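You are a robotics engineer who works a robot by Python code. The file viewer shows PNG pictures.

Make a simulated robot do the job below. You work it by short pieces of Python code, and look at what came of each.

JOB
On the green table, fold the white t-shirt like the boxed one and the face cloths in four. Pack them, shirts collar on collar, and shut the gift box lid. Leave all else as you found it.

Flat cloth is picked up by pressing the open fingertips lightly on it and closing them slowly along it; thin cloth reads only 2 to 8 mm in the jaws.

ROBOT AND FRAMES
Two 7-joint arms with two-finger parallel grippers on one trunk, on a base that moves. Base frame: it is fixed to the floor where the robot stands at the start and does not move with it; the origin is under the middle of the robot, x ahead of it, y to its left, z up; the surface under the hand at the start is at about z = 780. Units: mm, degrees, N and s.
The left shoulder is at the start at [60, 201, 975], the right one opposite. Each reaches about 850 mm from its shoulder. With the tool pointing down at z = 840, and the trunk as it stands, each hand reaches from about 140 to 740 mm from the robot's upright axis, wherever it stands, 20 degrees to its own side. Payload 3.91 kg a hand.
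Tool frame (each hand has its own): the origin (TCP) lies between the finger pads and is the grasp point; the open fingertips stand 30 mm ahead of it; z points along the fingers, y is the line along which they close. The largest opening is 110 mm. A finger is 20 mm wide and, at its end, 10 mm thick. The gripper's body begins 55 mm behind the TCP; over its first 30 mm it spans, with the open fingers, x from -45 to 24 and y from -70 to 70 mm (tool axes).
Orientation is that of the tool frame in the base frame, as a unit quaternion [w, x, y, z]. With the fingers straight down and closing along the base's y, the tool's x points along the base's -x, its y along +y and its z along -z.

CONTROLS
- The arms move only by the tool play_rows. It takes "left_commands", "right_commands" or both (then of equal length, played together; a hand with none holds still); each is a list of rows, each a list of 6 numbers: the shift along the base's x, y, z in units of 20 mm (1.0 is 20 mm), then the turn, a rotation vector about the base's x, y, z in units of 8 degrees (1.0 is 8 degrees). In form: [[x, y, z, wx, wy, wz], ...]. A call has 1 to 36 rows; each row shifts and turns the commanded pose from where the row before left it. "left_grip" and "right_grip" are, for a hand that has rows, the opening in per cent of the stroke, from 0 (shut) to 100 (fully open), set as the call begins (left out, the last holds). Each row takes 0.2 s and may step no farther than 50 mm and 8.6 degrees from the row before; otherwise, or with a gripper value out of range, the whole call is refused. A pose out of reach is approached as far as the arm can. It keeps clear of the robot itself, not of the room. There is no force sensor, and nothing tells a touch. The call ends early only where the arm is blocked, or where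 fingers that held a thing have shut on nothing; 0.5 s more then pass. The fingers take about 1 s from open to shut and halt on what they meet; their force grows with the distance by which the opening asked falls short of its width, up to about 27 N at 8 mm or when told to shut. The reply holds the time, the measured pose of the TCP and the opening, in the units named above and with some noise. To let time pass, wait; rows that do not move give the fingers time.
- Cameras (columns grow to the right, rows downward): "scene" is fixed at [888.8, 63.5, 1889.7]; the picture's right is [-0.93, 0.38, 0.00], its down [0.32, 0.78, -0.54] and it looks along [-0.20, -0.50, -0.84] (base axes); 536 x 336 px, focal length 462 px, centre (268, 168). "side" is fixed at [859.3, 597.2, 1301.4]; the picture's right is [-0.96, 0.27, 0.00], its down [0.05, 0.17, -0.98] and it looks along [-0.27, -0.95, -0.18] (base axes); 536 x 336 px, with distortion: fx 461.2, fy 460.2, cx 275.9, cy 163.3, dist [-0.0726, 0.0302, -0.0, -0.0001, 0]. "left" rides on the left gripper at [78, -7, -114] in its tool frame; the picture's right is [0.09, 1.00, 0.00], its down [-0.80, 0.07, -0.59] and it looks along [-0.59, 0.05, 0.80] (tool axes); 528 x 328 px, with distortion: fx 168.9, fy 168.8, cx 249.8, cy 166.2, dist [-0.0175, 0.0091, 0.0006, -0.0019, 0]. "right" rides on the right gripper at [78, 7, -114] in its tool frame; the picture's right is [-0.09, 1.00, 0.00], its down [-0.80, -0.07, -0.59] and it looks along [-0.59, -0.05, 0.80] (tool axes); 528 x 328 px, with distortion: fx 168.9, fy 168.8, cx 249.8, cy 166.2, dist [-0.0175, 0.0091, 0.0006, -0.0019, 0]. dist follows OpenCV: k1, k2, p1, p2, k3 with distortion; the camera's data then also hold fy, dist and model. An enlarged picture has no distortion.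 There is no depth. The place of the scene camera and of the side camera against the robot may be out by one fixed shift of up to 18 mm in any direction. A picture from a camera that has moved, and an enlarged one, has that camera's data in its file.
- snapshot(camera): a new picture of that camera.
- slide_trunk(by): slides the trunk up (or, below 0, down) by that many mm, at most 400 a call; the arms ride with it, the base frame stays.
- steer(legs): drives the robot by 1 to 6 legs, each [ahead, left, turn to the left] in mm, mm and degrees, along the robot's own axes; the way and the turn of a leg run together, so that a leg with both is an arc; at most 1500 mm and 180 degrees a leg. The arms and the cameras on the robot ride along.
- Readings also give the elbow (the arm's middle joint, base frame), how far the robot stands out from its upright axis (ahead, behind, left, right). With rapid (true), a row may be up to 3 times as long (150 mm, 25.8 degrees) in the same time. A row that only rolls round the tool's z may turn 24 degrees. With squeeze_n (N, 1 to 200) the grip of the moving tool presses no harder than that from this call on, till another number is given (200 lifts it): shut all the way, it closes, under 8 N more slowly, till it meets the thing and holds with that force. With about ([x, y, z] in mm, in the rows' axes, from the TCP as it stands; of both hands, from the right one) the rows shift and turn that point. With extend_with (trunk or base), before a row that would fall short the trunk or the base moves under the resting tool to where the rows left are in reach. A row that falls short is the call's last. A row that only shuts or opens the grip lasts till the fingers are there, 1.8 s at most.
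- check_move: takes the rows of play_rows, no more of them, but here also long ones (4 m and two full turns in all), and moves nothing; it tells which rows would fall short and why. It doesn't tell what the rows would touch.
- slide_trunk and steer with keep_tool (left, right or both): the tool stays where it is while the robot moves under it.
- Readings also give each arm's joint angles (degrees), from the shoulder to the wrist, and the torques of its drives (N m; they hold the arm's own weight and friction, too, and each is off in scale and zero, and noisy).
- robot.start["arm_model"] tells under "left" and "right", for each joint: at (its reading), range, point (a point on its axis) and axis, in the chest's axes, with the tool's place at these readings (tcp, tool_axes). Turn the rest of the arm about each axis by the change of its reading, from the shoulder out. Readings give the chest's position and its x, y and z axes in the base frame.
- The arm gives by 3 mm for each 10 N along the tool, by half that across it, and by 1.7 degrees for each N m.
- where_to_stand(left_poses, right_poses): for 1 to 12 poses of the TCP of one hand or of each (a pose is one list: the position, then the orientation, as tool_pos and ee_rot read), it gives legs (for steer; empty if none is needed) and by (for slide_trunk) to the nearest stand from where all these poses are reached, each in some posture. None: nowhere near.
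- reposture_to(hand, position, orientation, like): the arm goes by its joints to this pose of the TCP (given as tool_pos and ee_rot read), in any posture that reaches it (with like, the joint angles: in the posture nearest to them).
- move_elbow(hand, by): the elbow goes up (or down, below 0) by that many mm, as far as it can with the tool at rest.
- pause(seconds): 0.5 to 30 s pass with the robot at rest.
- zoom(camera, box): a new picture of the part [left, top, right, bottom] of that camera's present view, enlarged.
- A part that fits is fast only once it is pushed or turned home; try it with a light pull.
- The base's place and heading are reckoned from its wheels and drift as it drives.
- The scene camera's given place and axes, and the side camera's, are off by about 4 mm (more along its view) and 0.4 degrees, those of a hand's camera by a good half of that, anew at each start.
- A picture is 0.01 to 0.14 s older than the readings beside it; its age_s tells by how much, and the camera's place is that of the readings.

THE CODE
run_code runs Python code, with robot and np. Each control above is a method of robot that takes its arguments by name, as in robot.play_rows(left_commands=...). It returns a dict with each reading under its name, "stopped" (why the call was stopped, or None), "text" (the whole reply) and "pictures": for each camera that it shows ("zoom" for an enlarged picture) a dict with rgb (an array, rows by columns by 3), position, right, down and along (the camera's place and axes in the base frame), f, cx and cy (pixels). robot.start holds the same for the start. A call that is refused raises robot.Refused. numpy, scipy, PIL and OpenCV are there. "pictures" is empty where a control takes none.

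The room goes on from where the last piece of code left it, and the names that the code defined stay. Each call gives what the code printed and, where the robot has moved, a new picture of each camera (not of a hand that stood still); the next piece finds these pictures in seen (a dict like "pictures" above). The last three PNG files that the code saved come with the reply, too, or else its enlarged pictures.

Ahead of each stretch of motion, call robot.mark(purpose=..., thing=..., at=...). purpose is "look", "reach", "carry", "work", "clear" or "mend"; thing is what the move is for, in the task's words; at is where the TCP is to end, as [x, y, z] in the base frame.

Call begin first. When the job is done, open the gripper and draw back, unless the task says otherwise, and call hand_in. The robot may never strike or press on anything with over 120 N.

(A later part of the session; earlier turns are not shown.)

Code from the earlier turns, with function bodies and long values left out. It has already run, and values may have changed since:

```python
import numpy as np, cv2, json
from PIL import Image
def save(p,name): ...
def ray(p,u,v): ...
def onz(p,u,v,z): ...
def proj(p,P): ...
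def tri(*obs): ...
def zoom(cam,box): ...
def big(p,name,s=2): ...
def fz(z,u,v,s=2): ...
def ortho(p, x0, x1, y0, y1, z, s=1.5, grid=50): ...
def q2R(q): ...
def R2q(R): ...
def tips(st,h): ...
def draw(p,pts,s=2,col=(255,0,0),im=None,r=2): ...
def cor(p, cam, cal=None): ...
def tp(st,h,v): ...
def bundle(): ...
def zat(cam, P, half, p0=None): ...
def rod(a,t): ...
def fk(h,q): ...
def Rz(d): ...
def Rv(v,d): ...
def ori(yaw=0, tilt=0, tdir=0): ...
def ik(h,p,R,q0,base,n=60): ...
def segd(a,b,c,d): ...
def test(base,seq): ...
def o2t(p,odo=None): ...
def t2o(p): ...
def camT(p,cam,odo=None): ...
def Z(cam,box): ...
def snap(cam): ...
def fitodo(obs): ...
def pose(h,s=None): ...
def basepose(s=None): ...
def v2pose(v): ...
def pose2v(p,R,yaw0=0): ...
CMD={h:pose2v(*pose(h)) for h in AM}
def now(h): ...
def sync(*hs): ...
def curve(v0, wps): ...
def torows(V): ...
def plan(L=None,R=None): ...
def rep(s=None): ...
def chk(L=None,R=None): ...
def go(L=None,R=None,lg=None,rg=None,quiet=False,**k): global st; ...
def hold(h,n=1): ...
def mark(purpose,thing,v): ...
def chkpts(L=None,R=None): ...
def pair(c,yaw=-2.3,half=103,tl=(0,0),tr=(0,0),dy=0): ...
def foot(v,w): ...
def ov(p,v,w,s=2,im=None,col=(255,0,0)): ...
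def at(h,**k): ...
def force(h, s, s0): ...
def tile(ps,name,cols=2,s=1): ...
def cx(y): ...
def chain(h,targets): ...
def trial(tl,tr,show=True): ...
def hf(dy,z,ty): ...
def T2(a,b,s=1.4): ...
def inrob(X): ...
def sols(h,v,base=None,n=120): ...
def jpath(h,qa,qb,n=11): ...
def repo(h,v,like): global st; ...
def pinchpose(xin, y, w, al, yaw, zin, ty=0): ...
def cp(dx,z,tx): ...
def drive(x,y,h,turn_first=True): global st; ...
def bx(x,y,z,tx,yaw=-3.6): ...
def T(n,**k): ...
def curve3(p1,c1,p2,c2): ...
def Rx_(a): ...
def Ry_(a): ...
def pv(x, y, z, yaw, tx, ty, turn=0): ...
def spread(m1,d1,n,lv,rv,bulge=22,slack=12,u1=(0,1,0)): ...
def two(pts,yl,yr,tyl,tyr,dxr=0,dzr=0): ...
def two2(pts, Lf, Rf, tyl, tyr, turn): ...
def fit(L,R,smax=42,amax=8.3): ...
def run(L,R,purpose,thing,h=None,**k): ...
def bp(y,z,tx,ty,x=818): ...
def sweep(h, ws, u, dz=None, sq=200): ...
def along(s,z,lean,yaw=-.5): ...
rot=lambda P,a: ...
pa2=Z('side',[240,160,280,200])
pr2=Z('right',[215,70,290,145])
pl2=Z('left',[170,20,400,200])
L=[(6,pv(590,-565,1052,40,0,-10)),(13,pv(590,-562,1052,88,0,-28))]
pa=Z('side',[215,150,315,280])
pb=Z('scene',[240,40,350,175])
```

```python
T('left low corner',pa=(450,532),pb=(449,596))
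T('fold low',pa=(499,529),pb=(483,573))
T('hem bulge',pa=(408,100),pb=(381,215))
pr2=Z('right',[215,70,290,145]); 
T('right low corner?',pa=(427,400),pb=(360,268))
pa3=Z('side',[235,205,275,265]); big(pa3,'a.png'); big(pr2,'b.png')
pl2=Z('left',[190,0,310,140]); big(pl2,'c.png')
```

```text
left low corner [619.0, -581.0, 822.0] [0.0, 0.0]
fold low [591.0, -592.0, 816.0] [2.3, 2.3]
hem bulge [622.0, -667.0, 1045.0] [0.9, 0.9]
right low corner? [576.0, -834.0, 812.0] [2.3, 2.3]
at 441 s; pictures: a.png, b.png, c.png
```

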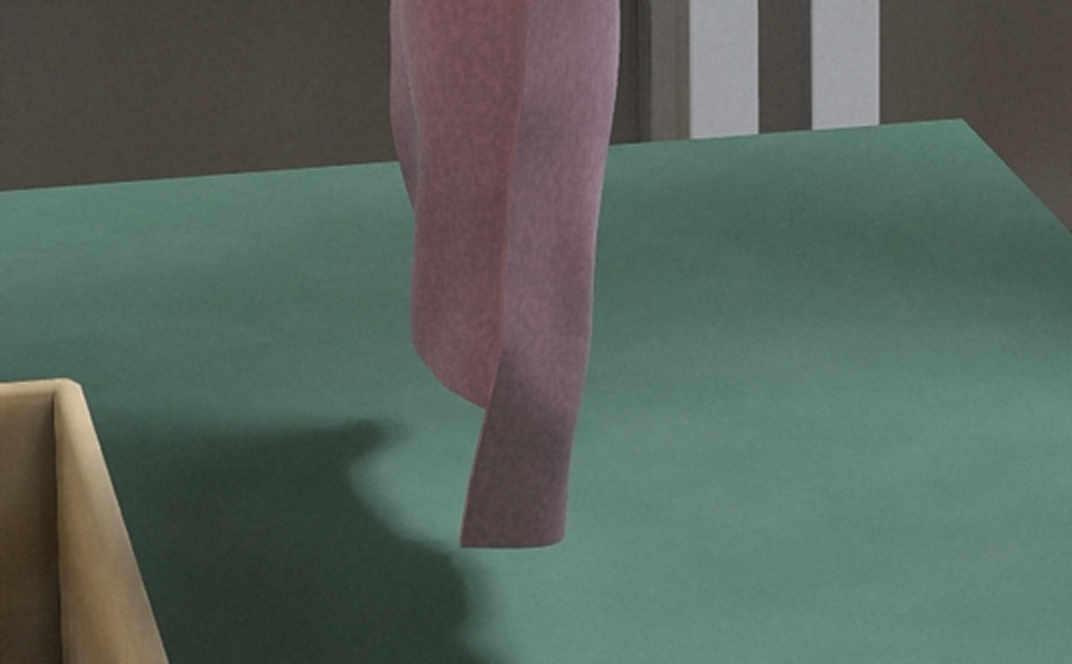

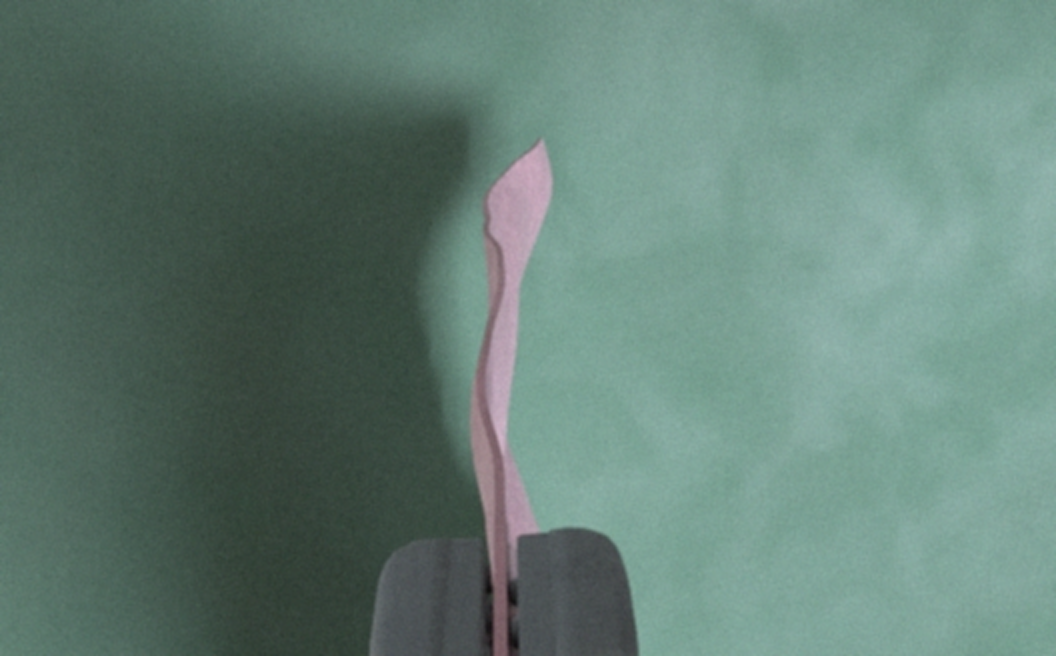

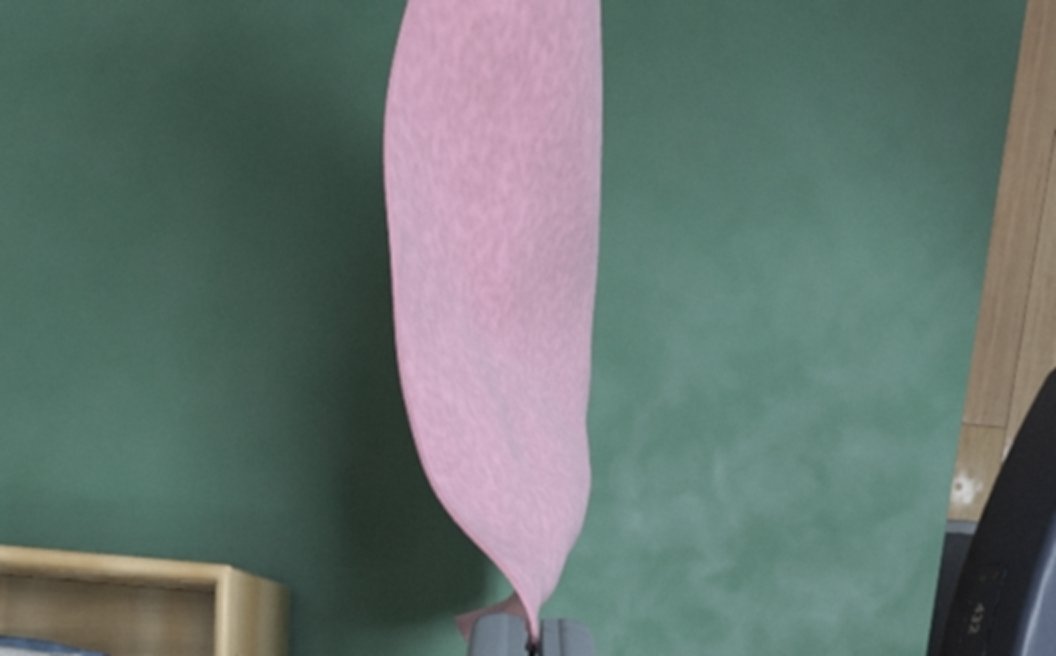

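```python
pts=[(3,587,1032,2),(6,555,990,3),(11,485,930,4),(16,420,890,4)]
L=[(k,pv(x,-554,z+7,90,tx,-28)) for k,x,z,tx in pts];R=[(k,pv(x,-778,z-7,90,tx,-3)) for k,x,z,tx in pts]
run(L,R,'work','pink face cloth')
pa=Z('side',[230,215,320,280]); pb=Z('scene',[255,90,345,180])
big(pa,'a.png');big(pb,'b.png')
tile([snap('left'),snap('right')],'c.png',cols=2,s=1)
```

```text
left_commands 16 max step 20.2 0.9
right_commands 16 max step 20.1 0.8
every row is in reach
l tip [418.6, -553.7, 898.2, 89.1, 3.5, -28.1] off [-1.4, 0.3, 1.2] w 2.0 q [-72, 14, -36, 132, 25, 31, 105] tq [-2.2, -4.28, 0.36, -5.81]
r tip [418.6, -777.6, 883.1, 89.6, 4.1, -2.8] off [-1.4, 0.4, 0.1] w 2.0 q [42, -13, 39, 136, -19, 50, -83] tq [-1.06, -3.83, 1.27, -5.07]
t 444.9 chest z 974.6 stopped None
at 445 s; pictures: scene, right, left, side, a.png, b.png, c.png
```

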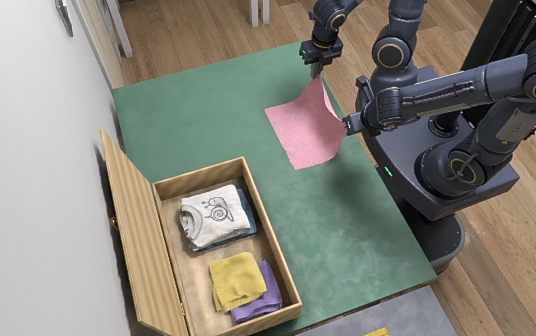

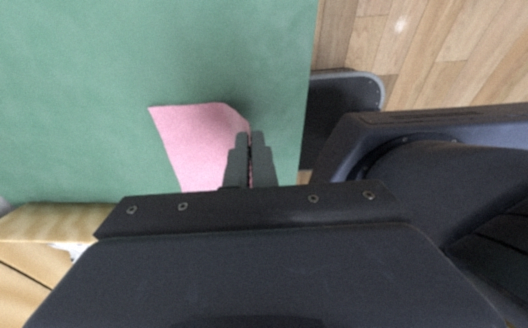

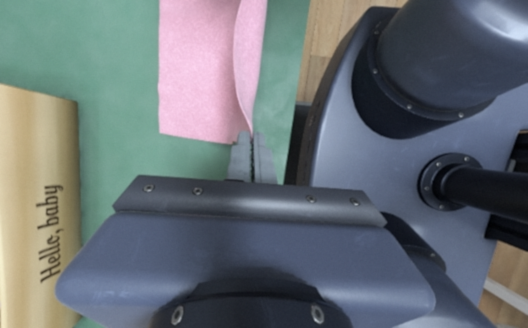

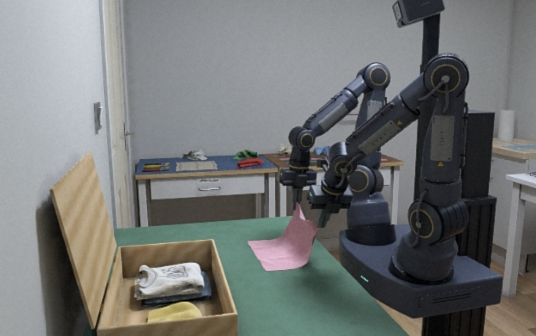

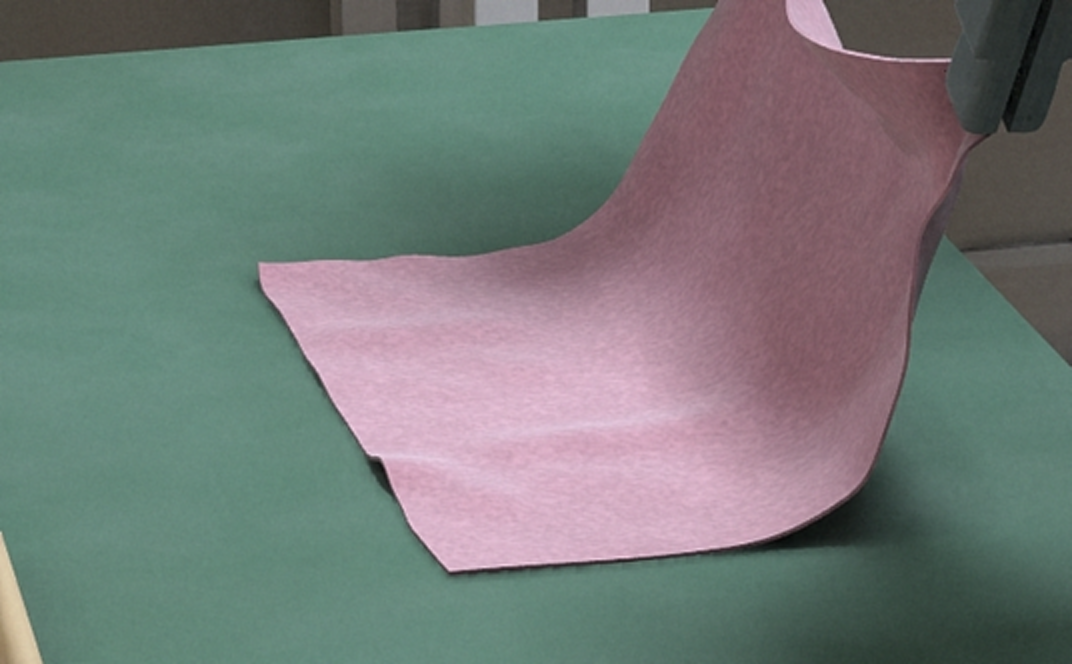

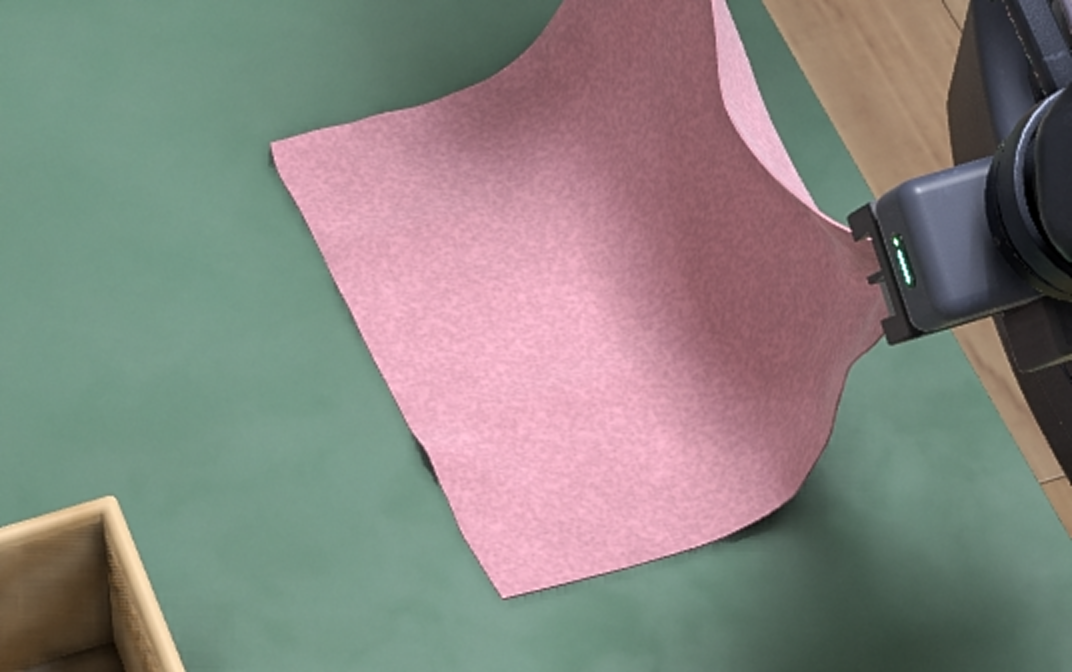

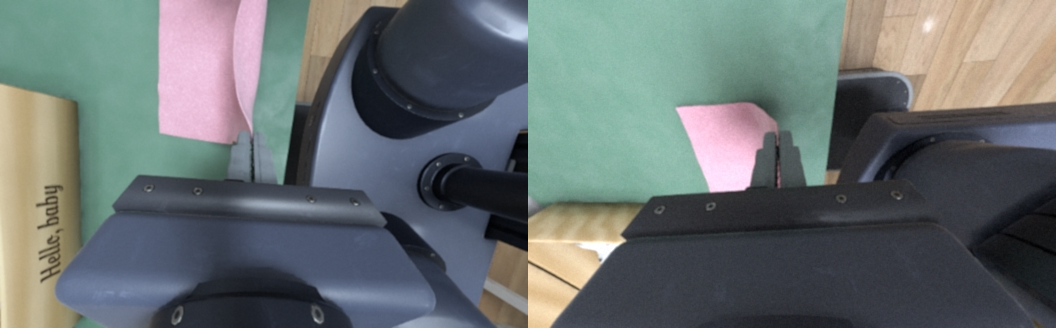

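```python
pl=snap('left');pr=snap('right')
C=T('C',pa=(450,571),pb=(504,597))
D=T('D',pa=(259,263),pb=(271,144))
print(onz(*fz(pb,504,597),781.5).round(1),onz(*fz(pb,271,144),785).round(1),onz(*fz(pb,700,547),781.5).round(1),onz(*fz(pb,420,106),783).round(1))
print(onz(pl,159,133,781.5).round(1),onz(pr,148,107,785).round(1))
pz=Z('side',[285,195,335,240]); big(pz,'a.png')
pl2=Z('left',[215,90,285,170]); big(pl2,'b.png')
pz2=Z('scene',[300,55,340,100]); big(pz2,'c.png')
```

```text
C [573.0, -556.0, 778.0] [0.2, 0.2]
D [573.0, -794.0, 782.0] [0.2, 0.2]
[ 573.7 -553.5  781.5] [ 574.3 -791.5  785. ] [ 494.7 -545.9  781.5] [ 508.3 -788.6  783. ]
[ 573.9 -555.3  781.5] [ 572.  -793.4  785. ]
at 445 s; pictures: a.png, b.png, c.png
```

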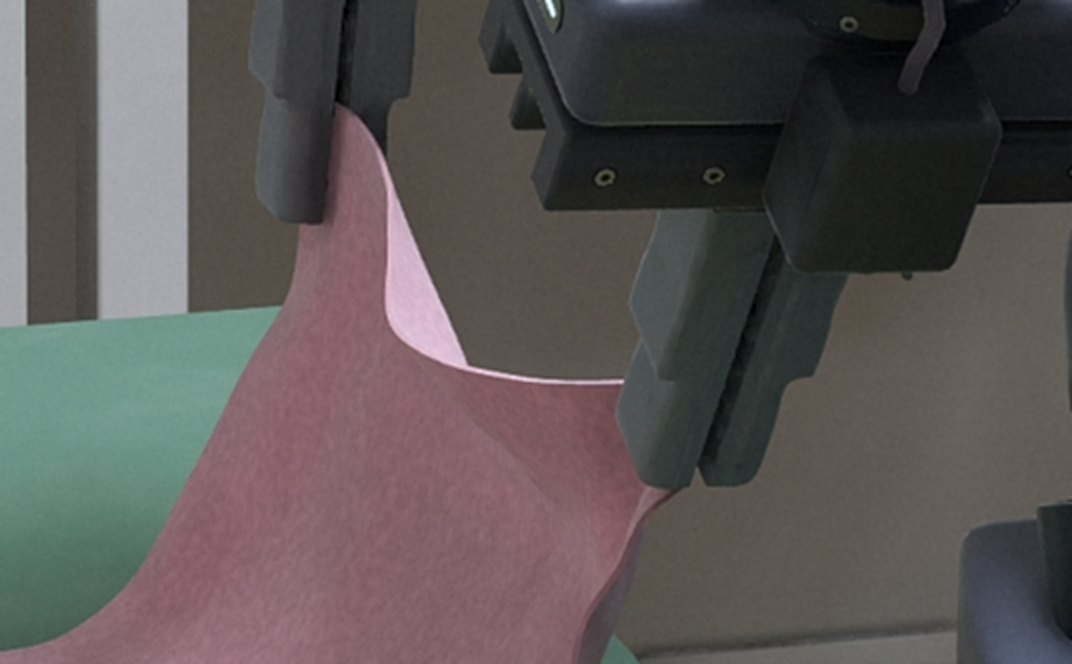

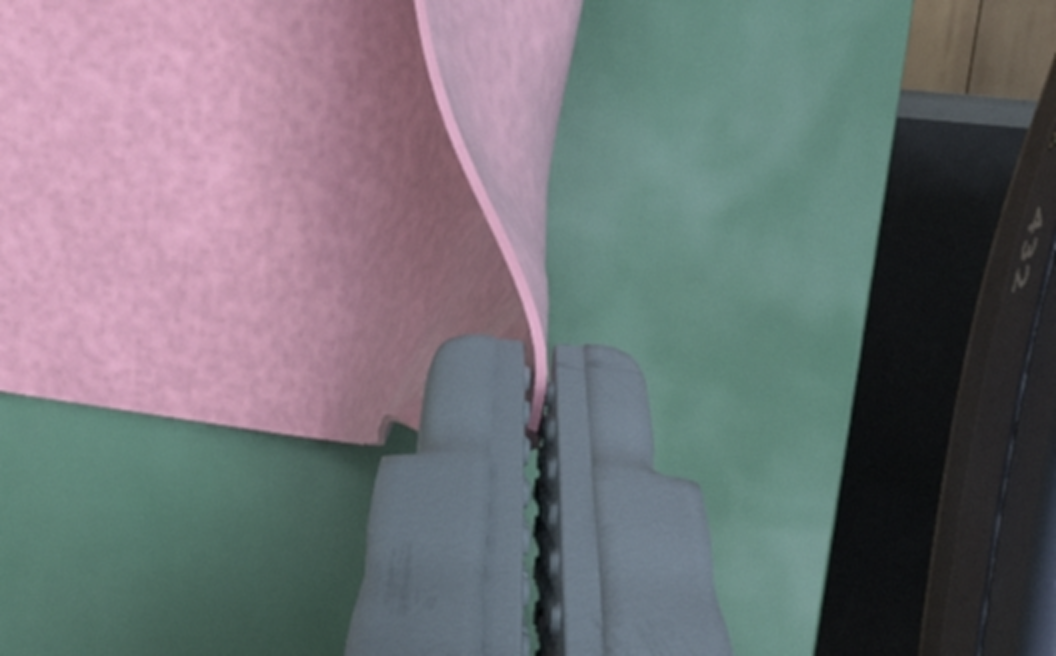

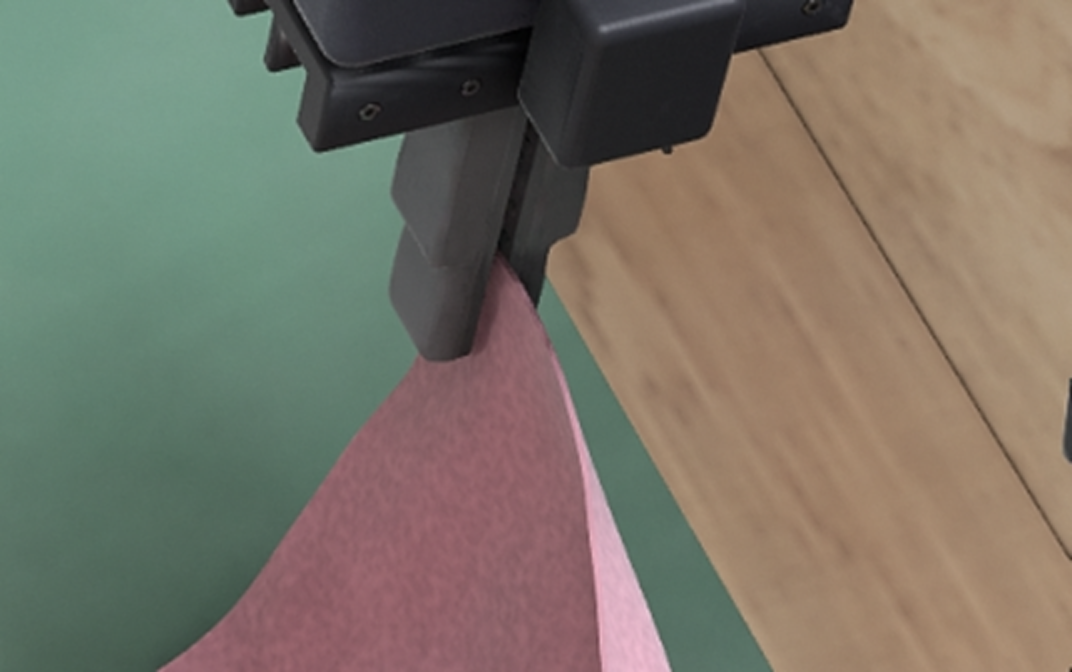

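```python
def two3(pts,Lf,Rf,tyl,tyr,turn,yl=90):
    l0,r0=CMD['left'],CMD['right'];L=[];R=[]
    for k,dx,z,tx,s,dz in pts:
        xm=(Lf[0]+Rf[0])/2+dx;hx=(Lf[0]-Rf[0])/2*s+(l0[0]-r0[0])/2*(1-s)
        L.append((k,pv(xm+hx,l0[1]+(Lf[1]-l0[1])*s,z+dz,yl,tx,tyl,turn*s)));R.append((k,pv(xm-hx,r0[1]+(Rf[1]-r0[1])*s,z-dz,90,tx,tyr,turn*s)))
    return L,R
L,R=two3([(5,-95,882,-8,.5,4),(10,-35,842,-20,.9,2),(14,0,797,-28,1,1)],(558,-558.5),(550,-784),-26,-2,0)
run(L,R,'work','pink face cloth')
pa=Z('side',[230,215,320,280]); pb=Z('scene',[255,90,345,180])
big(pa,'a.png');big(pb,'b.png')
tile([snap('left'),snap('right')],'c.png',cols=2,s=1)
```

```text
left_commands 14 max step 18.7 2.8
right_commands 14 max step 18.2 2.8
every row is in reach
l tip [556.8, -558.4, 799.5, 96.3, -26.2, -26.8] off [-1.2, 0.1, 1.5] w 2.0 q [-35, 56, -28, 88, 39, 71, 91] tq [-6.1, -17.01, -0.36, -4.2]
r tip [549.6, -783.8, 795.2, 90.4, -27.8, -1.7] off [-0.4, 0.2, -0.8] w 2.0 q [28, 46, 35, 91, -41, 87, -65] tq [-6.08, -17.68, 4.87, -2.76]
t 448.2 chest z 974.2 stopped None
at 448 s; pictures: scene, right, left, side, a.png, b.png, c.png
```

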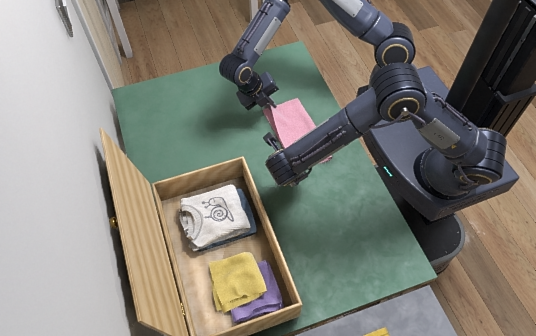

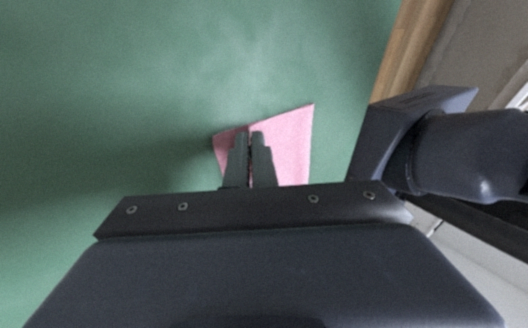

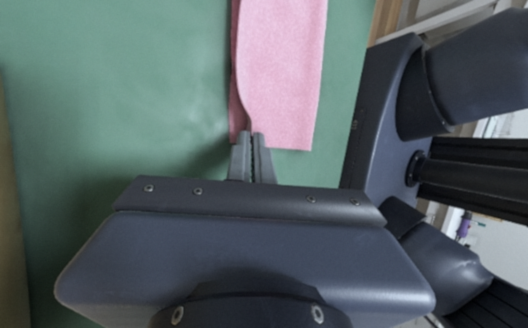

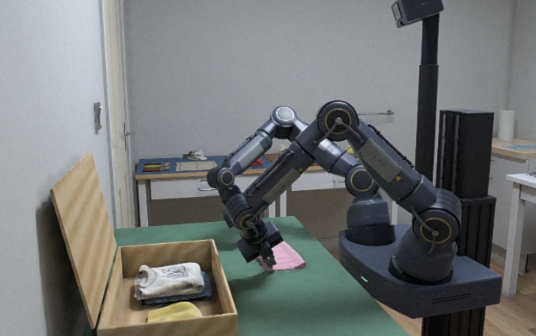

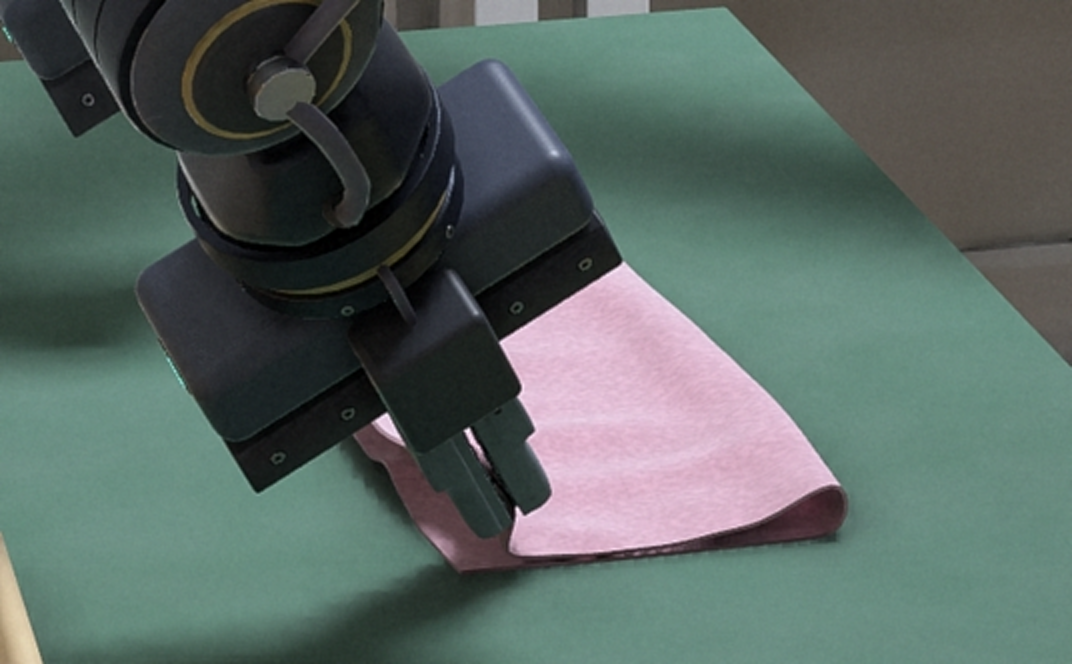

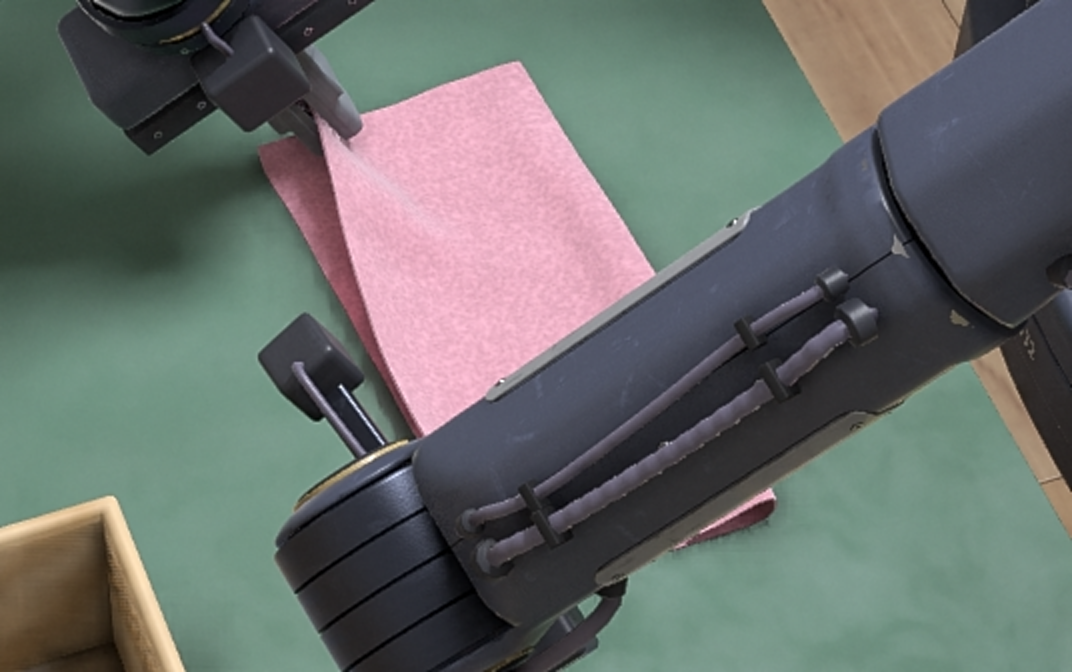

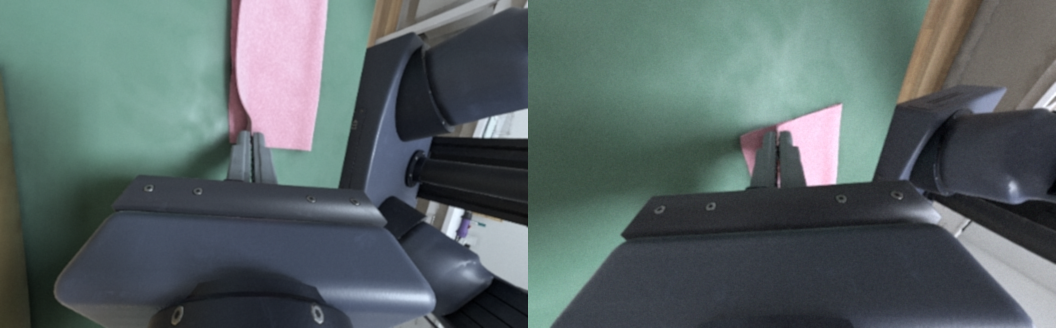

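```python
mark('clear','pink face cloth',pv(590,-558,790,90,-12,-12))
L=[(3,CMD['left'].copy()),(5,pv(572,-558,794,90,-19,-18)),(7,pv(591,-558,790.5,90,-12,-11))]
R=[(3,CMD['right'].copy()),(5,pv(566,-784,792,90,-19,-2)),(7,pv(587,-784,790,90,-12,-1))]
L+=[(9,pv(604,-552,822,84,-8,-9)),(16,pv(598,-450,915,32,0,-13)),(23,pv(580,-345,950,-20,10,-20))]
R+=[(9,pv(600,-787,820,84,-8,0)),(16,pv(560,-795,868,40,-3,2)),(23,pv(512,-778,842,0,0,3))]
L,R=fit(L,R);c=chk(L,R)
if 'every row' in c['text']:
    V=plan(L,R);n0=L[3][0]
    a={h:torows(v) for h,v in V.items()}
    st=robot.play_rows(left_commands=a['left'][:n0],right_commands=a['right'][:n0],left_grip=19/1.1,right_grip=19/1.1)
    print(st['stopped'])
    mark('reach','pink face cloth right end',R[-1][1])
    st=robot.play_rows(left_commands=a['left'][n0:],right_commands=a['right'][n0:],left_grip=36/1.1,right_grip=40/1.1)
    for h,v in V.items(): CMD[h]=v[-1].copy()
    rep(st)
    pa=Z('side',[230,215,320,280]); pb=Z('scene',[255,90,345,180]); pr=snap('right')
    big(pa,'a.png');big(pb,'b.png');big(pr,'c.png')
```

```text
left_commands 28 max step 20.5 7.9
right_commands 28 max step 13.6 6.4
every row is in reach
None
l tip [578.7, -343.7, 951.2, -21.6, 9.5, -20.0] off [-1.3, 1.3, 1.2] w 36.0 q [-25, 9, -25, 107, 5, 55, -25] tq [-3.5, -6.65, 1.57, -6.06]
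r tip [511.8, -778.8, 841.0, 0.0, -0.1, 2.7] off [-0.2, -0.8, -1.0] w 39.8 q [29, 14, 26, 119, -31, 51, 17] tq [-3.5, -10.63, 2.82, -4.08]
t 456.6 chest z 974.1 stopped None
at 457 s; pictures: scene, right, left, side, a.png, b.png, c.png
```

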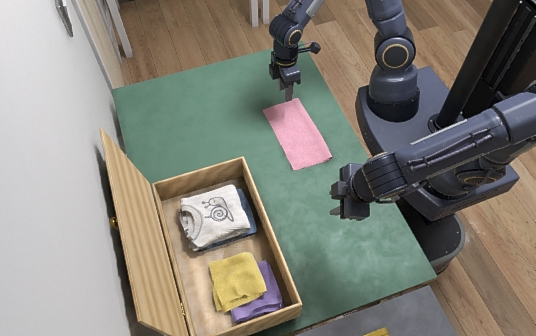

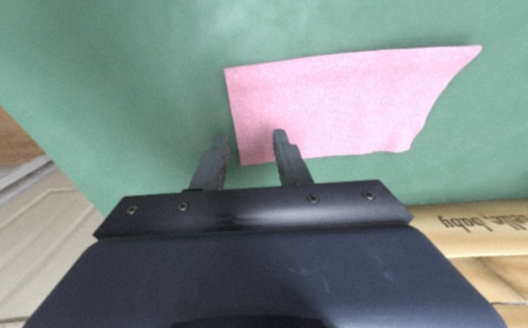

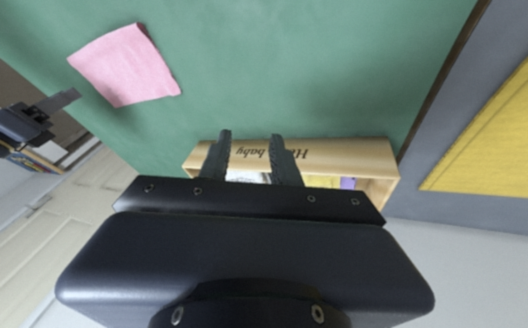

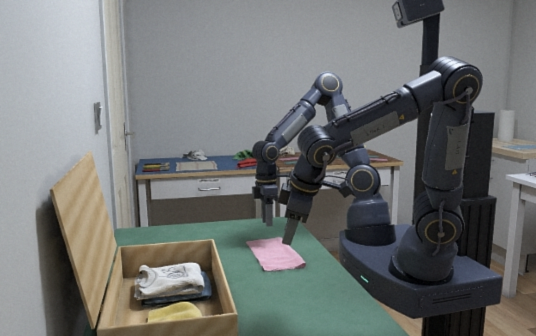

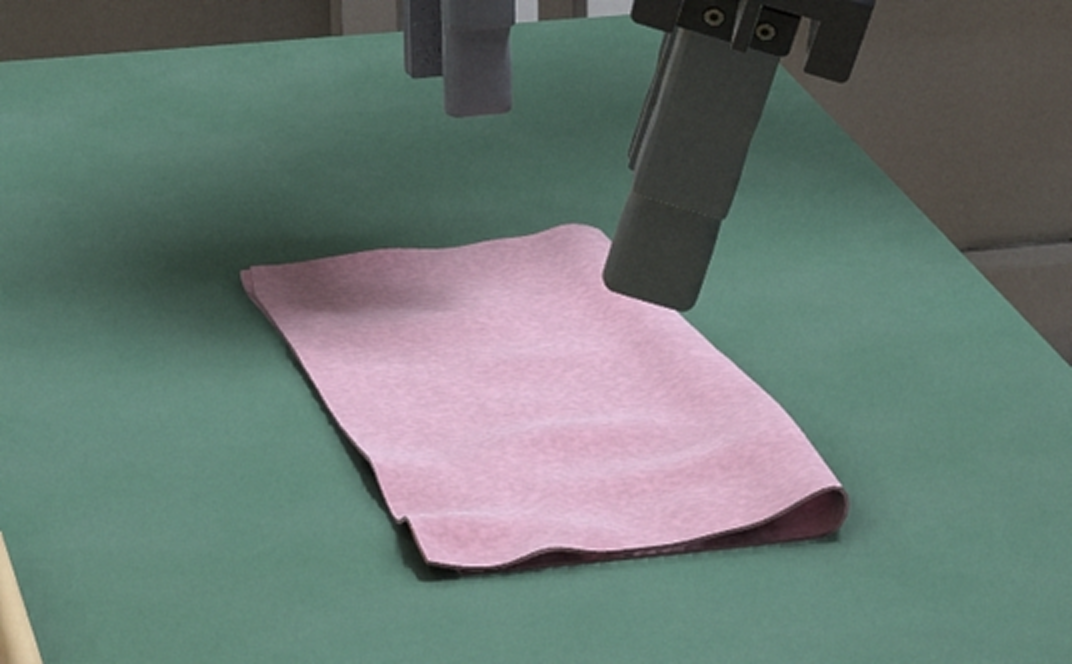

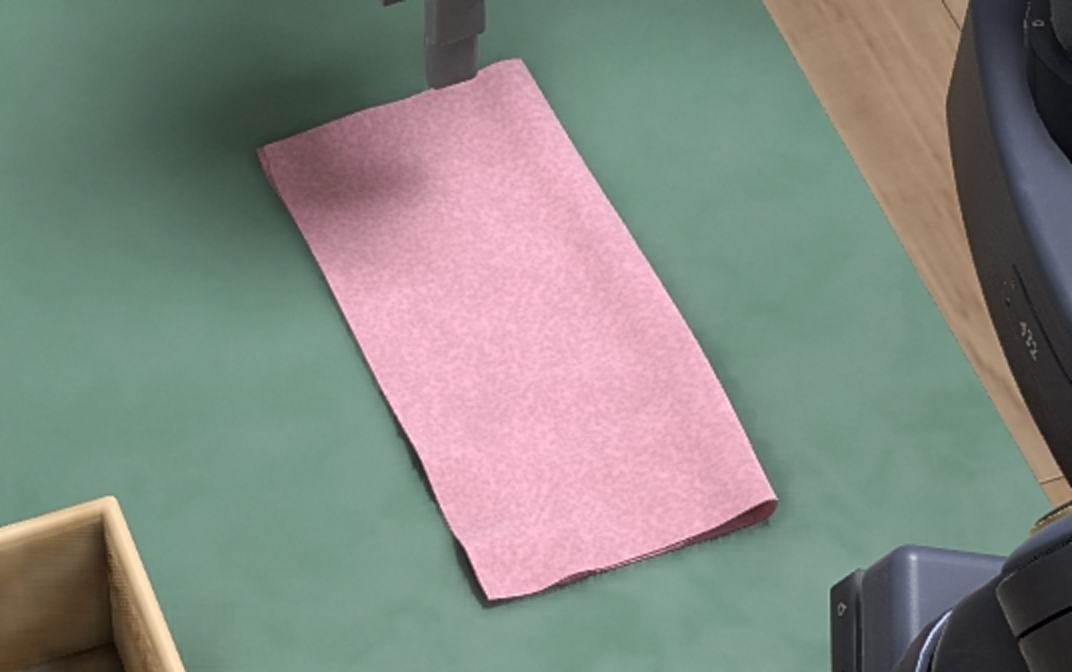

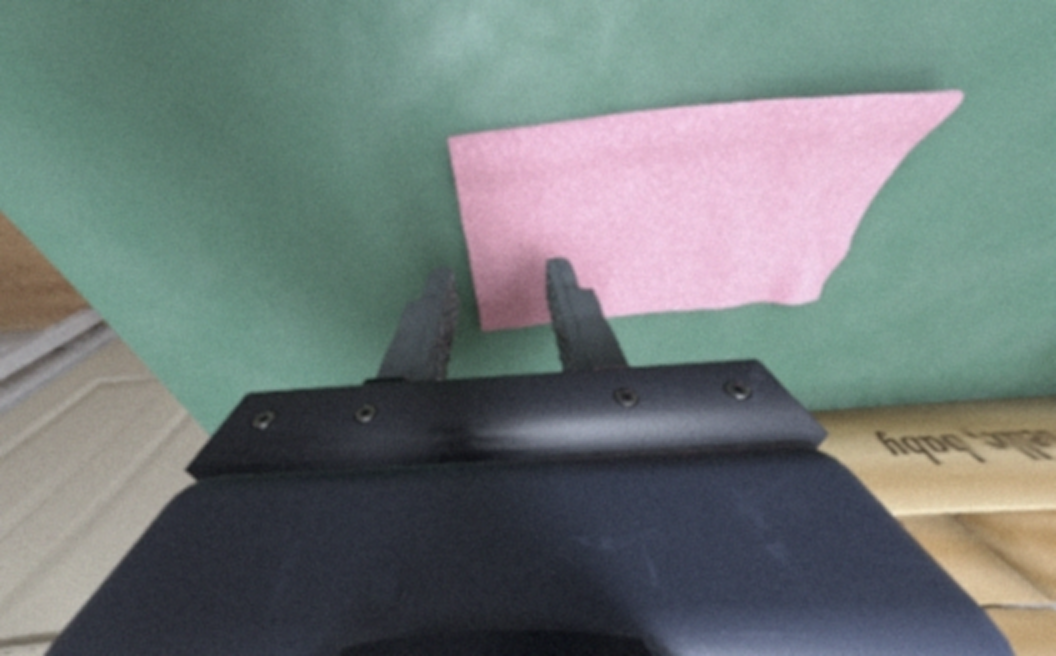

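```python
A1=T('right far',pa=(243,270),pb=(257,150),pr=(481,331))
A2=T('right near',pa=(585,226),pb=(520,60),pr=(448,137))
B1=T('left far',pa=(430,564),pb=(489,599),pr=(818,297))
B2=T('left near',pa=(843,490),pb=(777,499),pr=(963,93))
for q in[(350,114),(400,99),(430,89)]: print(onz(*fz(pb,*q),784).round(1))
for q in[(466,230),(460,200)]: print(onz(*fz(pr,*q),784).round(1))
for q in[(600,570),(680,545)]: print(onz(*fz(pb,*q),783).round(1))
pr2=Z('right',[195,55,305,175]); 
Image.fromarray(ov(pr2,pv(515,-776,780,0,0,3),40)).save('a.png')
```

```text
right far [579.0, -795.0, 780.0] [1.1, 0.5, 1.2]
right near [460.0, -798.0, 782.0] [3.1, 1.3, 1.9]
left far [579.0, -553.0, 782.0] [0.9, 1.0, 0.6]
left near [462.0, -549.0, 791.0] [0.6, 0.6, 0.3]
[ 537.4 -794.9  784. ]
[ 514.9 -794.5  784. ]
[ 501.1 -794.8  784. ]
[ 505.2 -795.3  784. ]
[ 488.2 -796.1  784. ]
[ 535.2 -550.   783. ]
[ 502.  -548.8  783. ]
at 457 s; pictures: a.png
```

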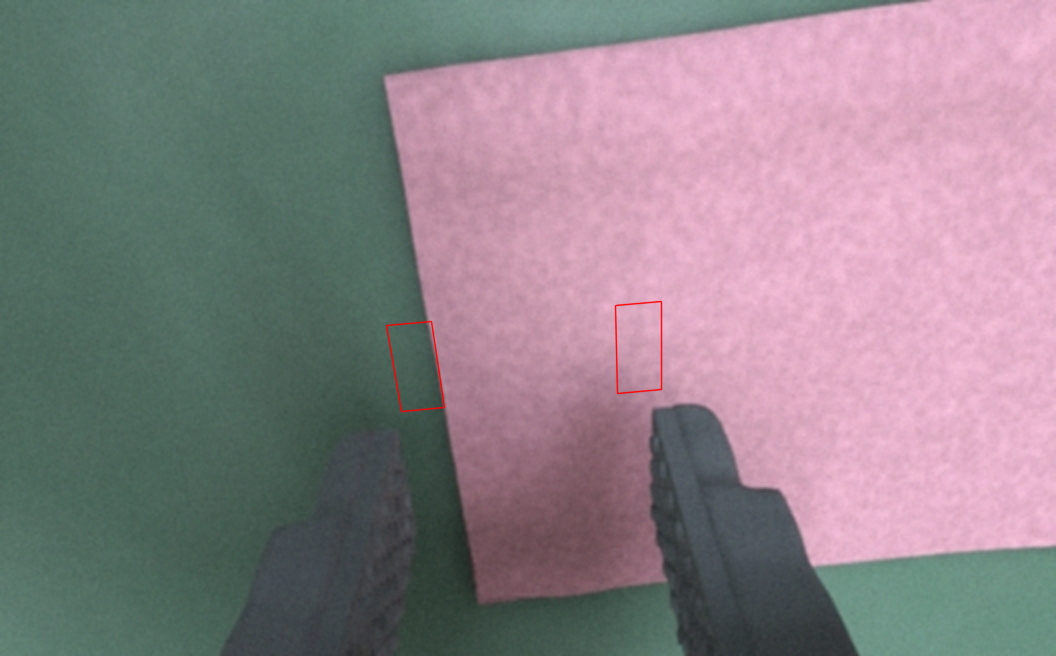

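```python
v=pv(519,-779,778.3,0,0,3)
mark('reach','pink face cloth right end',v)
go(None,[(1,pv(515,-779,815,0,0,3)),(2,pv(518.5,-779,790,0,0,3)),(3,v)])
go(None,hold('right'),rg=0,squeeze_n=7.8)
pa=Z('side',[240,220,300,265]); pr2=Z('right',[195,75,305,175])
big(pa,'a.png');big(pr2,'b.png')
```

```text
l tip [578.2, -343.5, 951.4, -21.6, 9.7, -20.1] off [-1.8, 1.5, 1.4] w 36.0 q [-25, 9, -25, 107, 5, 55, -25] tq [-3.13, -6.05, 1.54, -5.92]
r tip [518.6, -779.0, 781.0, 0.0, 0.1, 2.6] off [-0.4, -0.0, 2.7] w 39.8 q [29, 24, 24, 121, -42, 42, 25] tq [-3.46, -8.69, 1.8, -1.92]
t 457.6 chest z 974.7 stopped None
l tip [578.6, -343.3, 951.0, -21.6, 9.5, -20.0] off [-1.4, 1.7, 1.0] w 36.0 q [-25, 9, -25, 107, 5, 55, -25] tq [-3.54, -6.79, 1.56, -6.15]
r tip [519.3, -777.5, 781.0, 0.2, 0.1, 3.1] off [0.3, 1.5, 2.7] w 12.9 q [29, 24, 24, 120, -41, 42, 24] tq [-1.72, -9.4, 0.49, -2.01]
t 460.6 chest z 974.5 stopped None
at 461 s; pictures: scene, right, side, a.png, b.png
```

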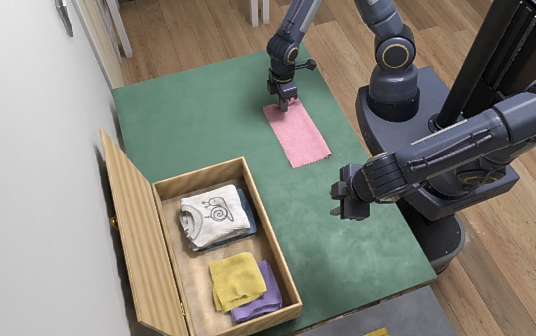

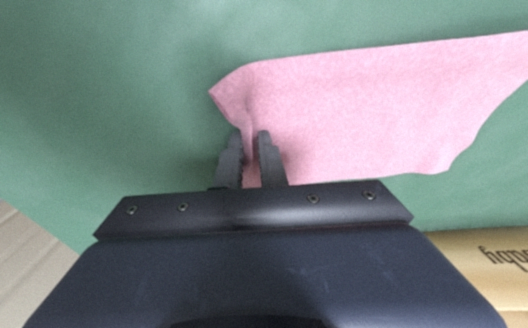

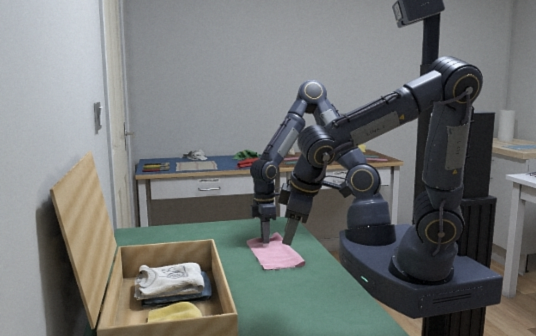

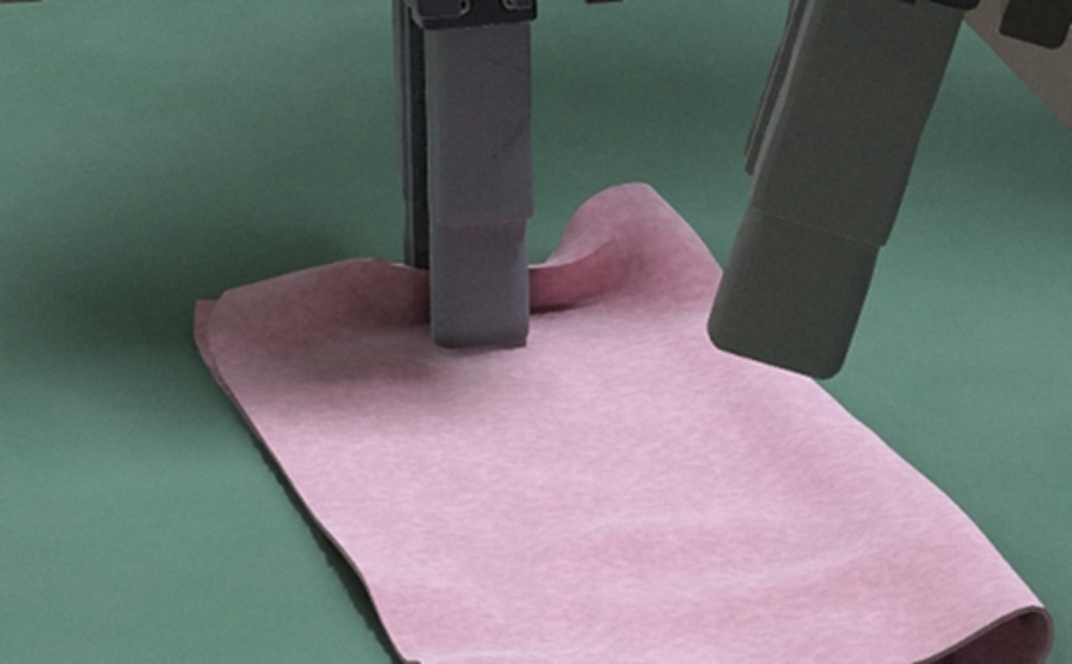

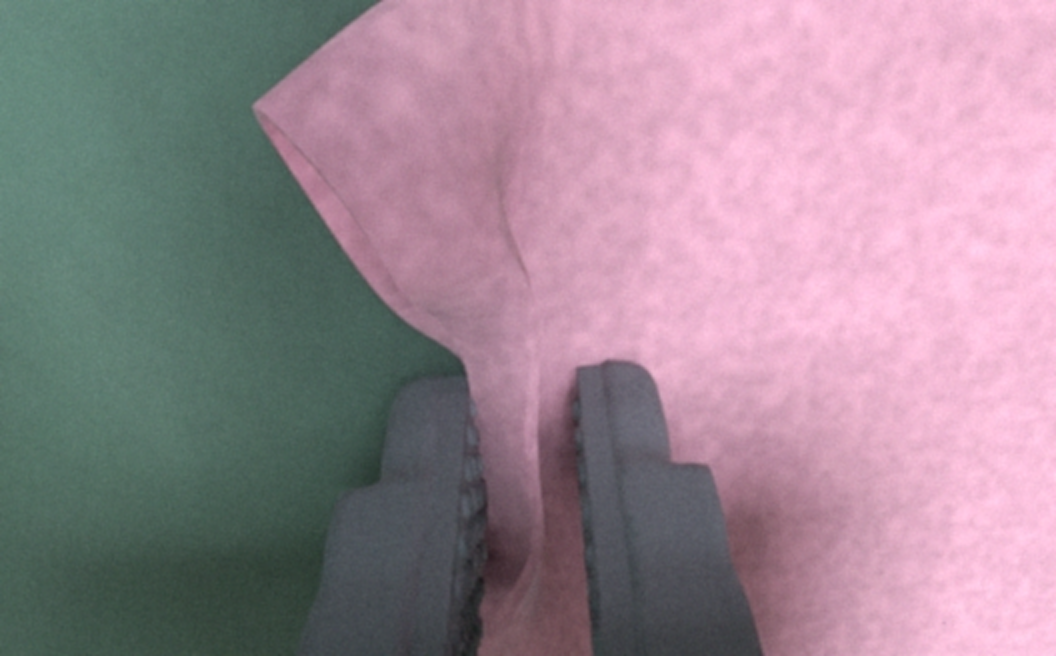

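```python
go(None,hold('right'),rg=0,squeeze_n=200)
g0=np.array([519.,-779.]);u=np.array([0.005,1.]);u/=np.linalg.norm(u)
R=[(2,along(5,800,2,0)),(4,along(16,820,0,0))]
mark('work','pink face cloth second fold',along(195,799,-28,0))
go(None,R)
pa=Z('side',[230,215,320,280]); pb=Z('scene',[255,90,345,180]); pr2=Z('right',[175,45,335,195])
big(pa,'a.png');big(pb,'b.png');big(pr2,'c.png')
```

```text
l tip [578.6, -343.6, 951.1, -21.6, 9.5, -20.0] off [-1.4, 1.4, 1.1] w 36.0 q [-25, 9, -25, 107, 5, 55, -25] tq [-3.55, -6.72, 1.52, -6.15]
r tip [519.5, -778.2, 781.3, 0.2, 0.3, 3.4] off [0.5, 0.8, 3.0] w 8.2 q [30, 24, 24, 120, -41, 42, 24] tq [-2.27, -9.3, 1.21, -1.26]
t 461.0 chest z 974.5 stopped None
l tip [578.7, -343.7, 951.3, -21.6, 9.5, -20.0] off [-1.3, 1.3, 1.3] w 36.0 q [-25, 9, -25, 107, 5, 55, -25] tq [-3.51, -6.63, 1.49, -6.01]
r tip [518.5, -763.7, 820.0, 0.0, -0.1, 0.2] off [-0.6, -0.7, 0.0] w 5.1 q [25, 19, 26, 120, -38, 50, 27] tq [-3.93, -11.43, 3.31, -3.65]
t 462.3 chest z 974.4 stopped None
at 462 s; pictures: scene, right, side, a.png, b.png, c.png
```

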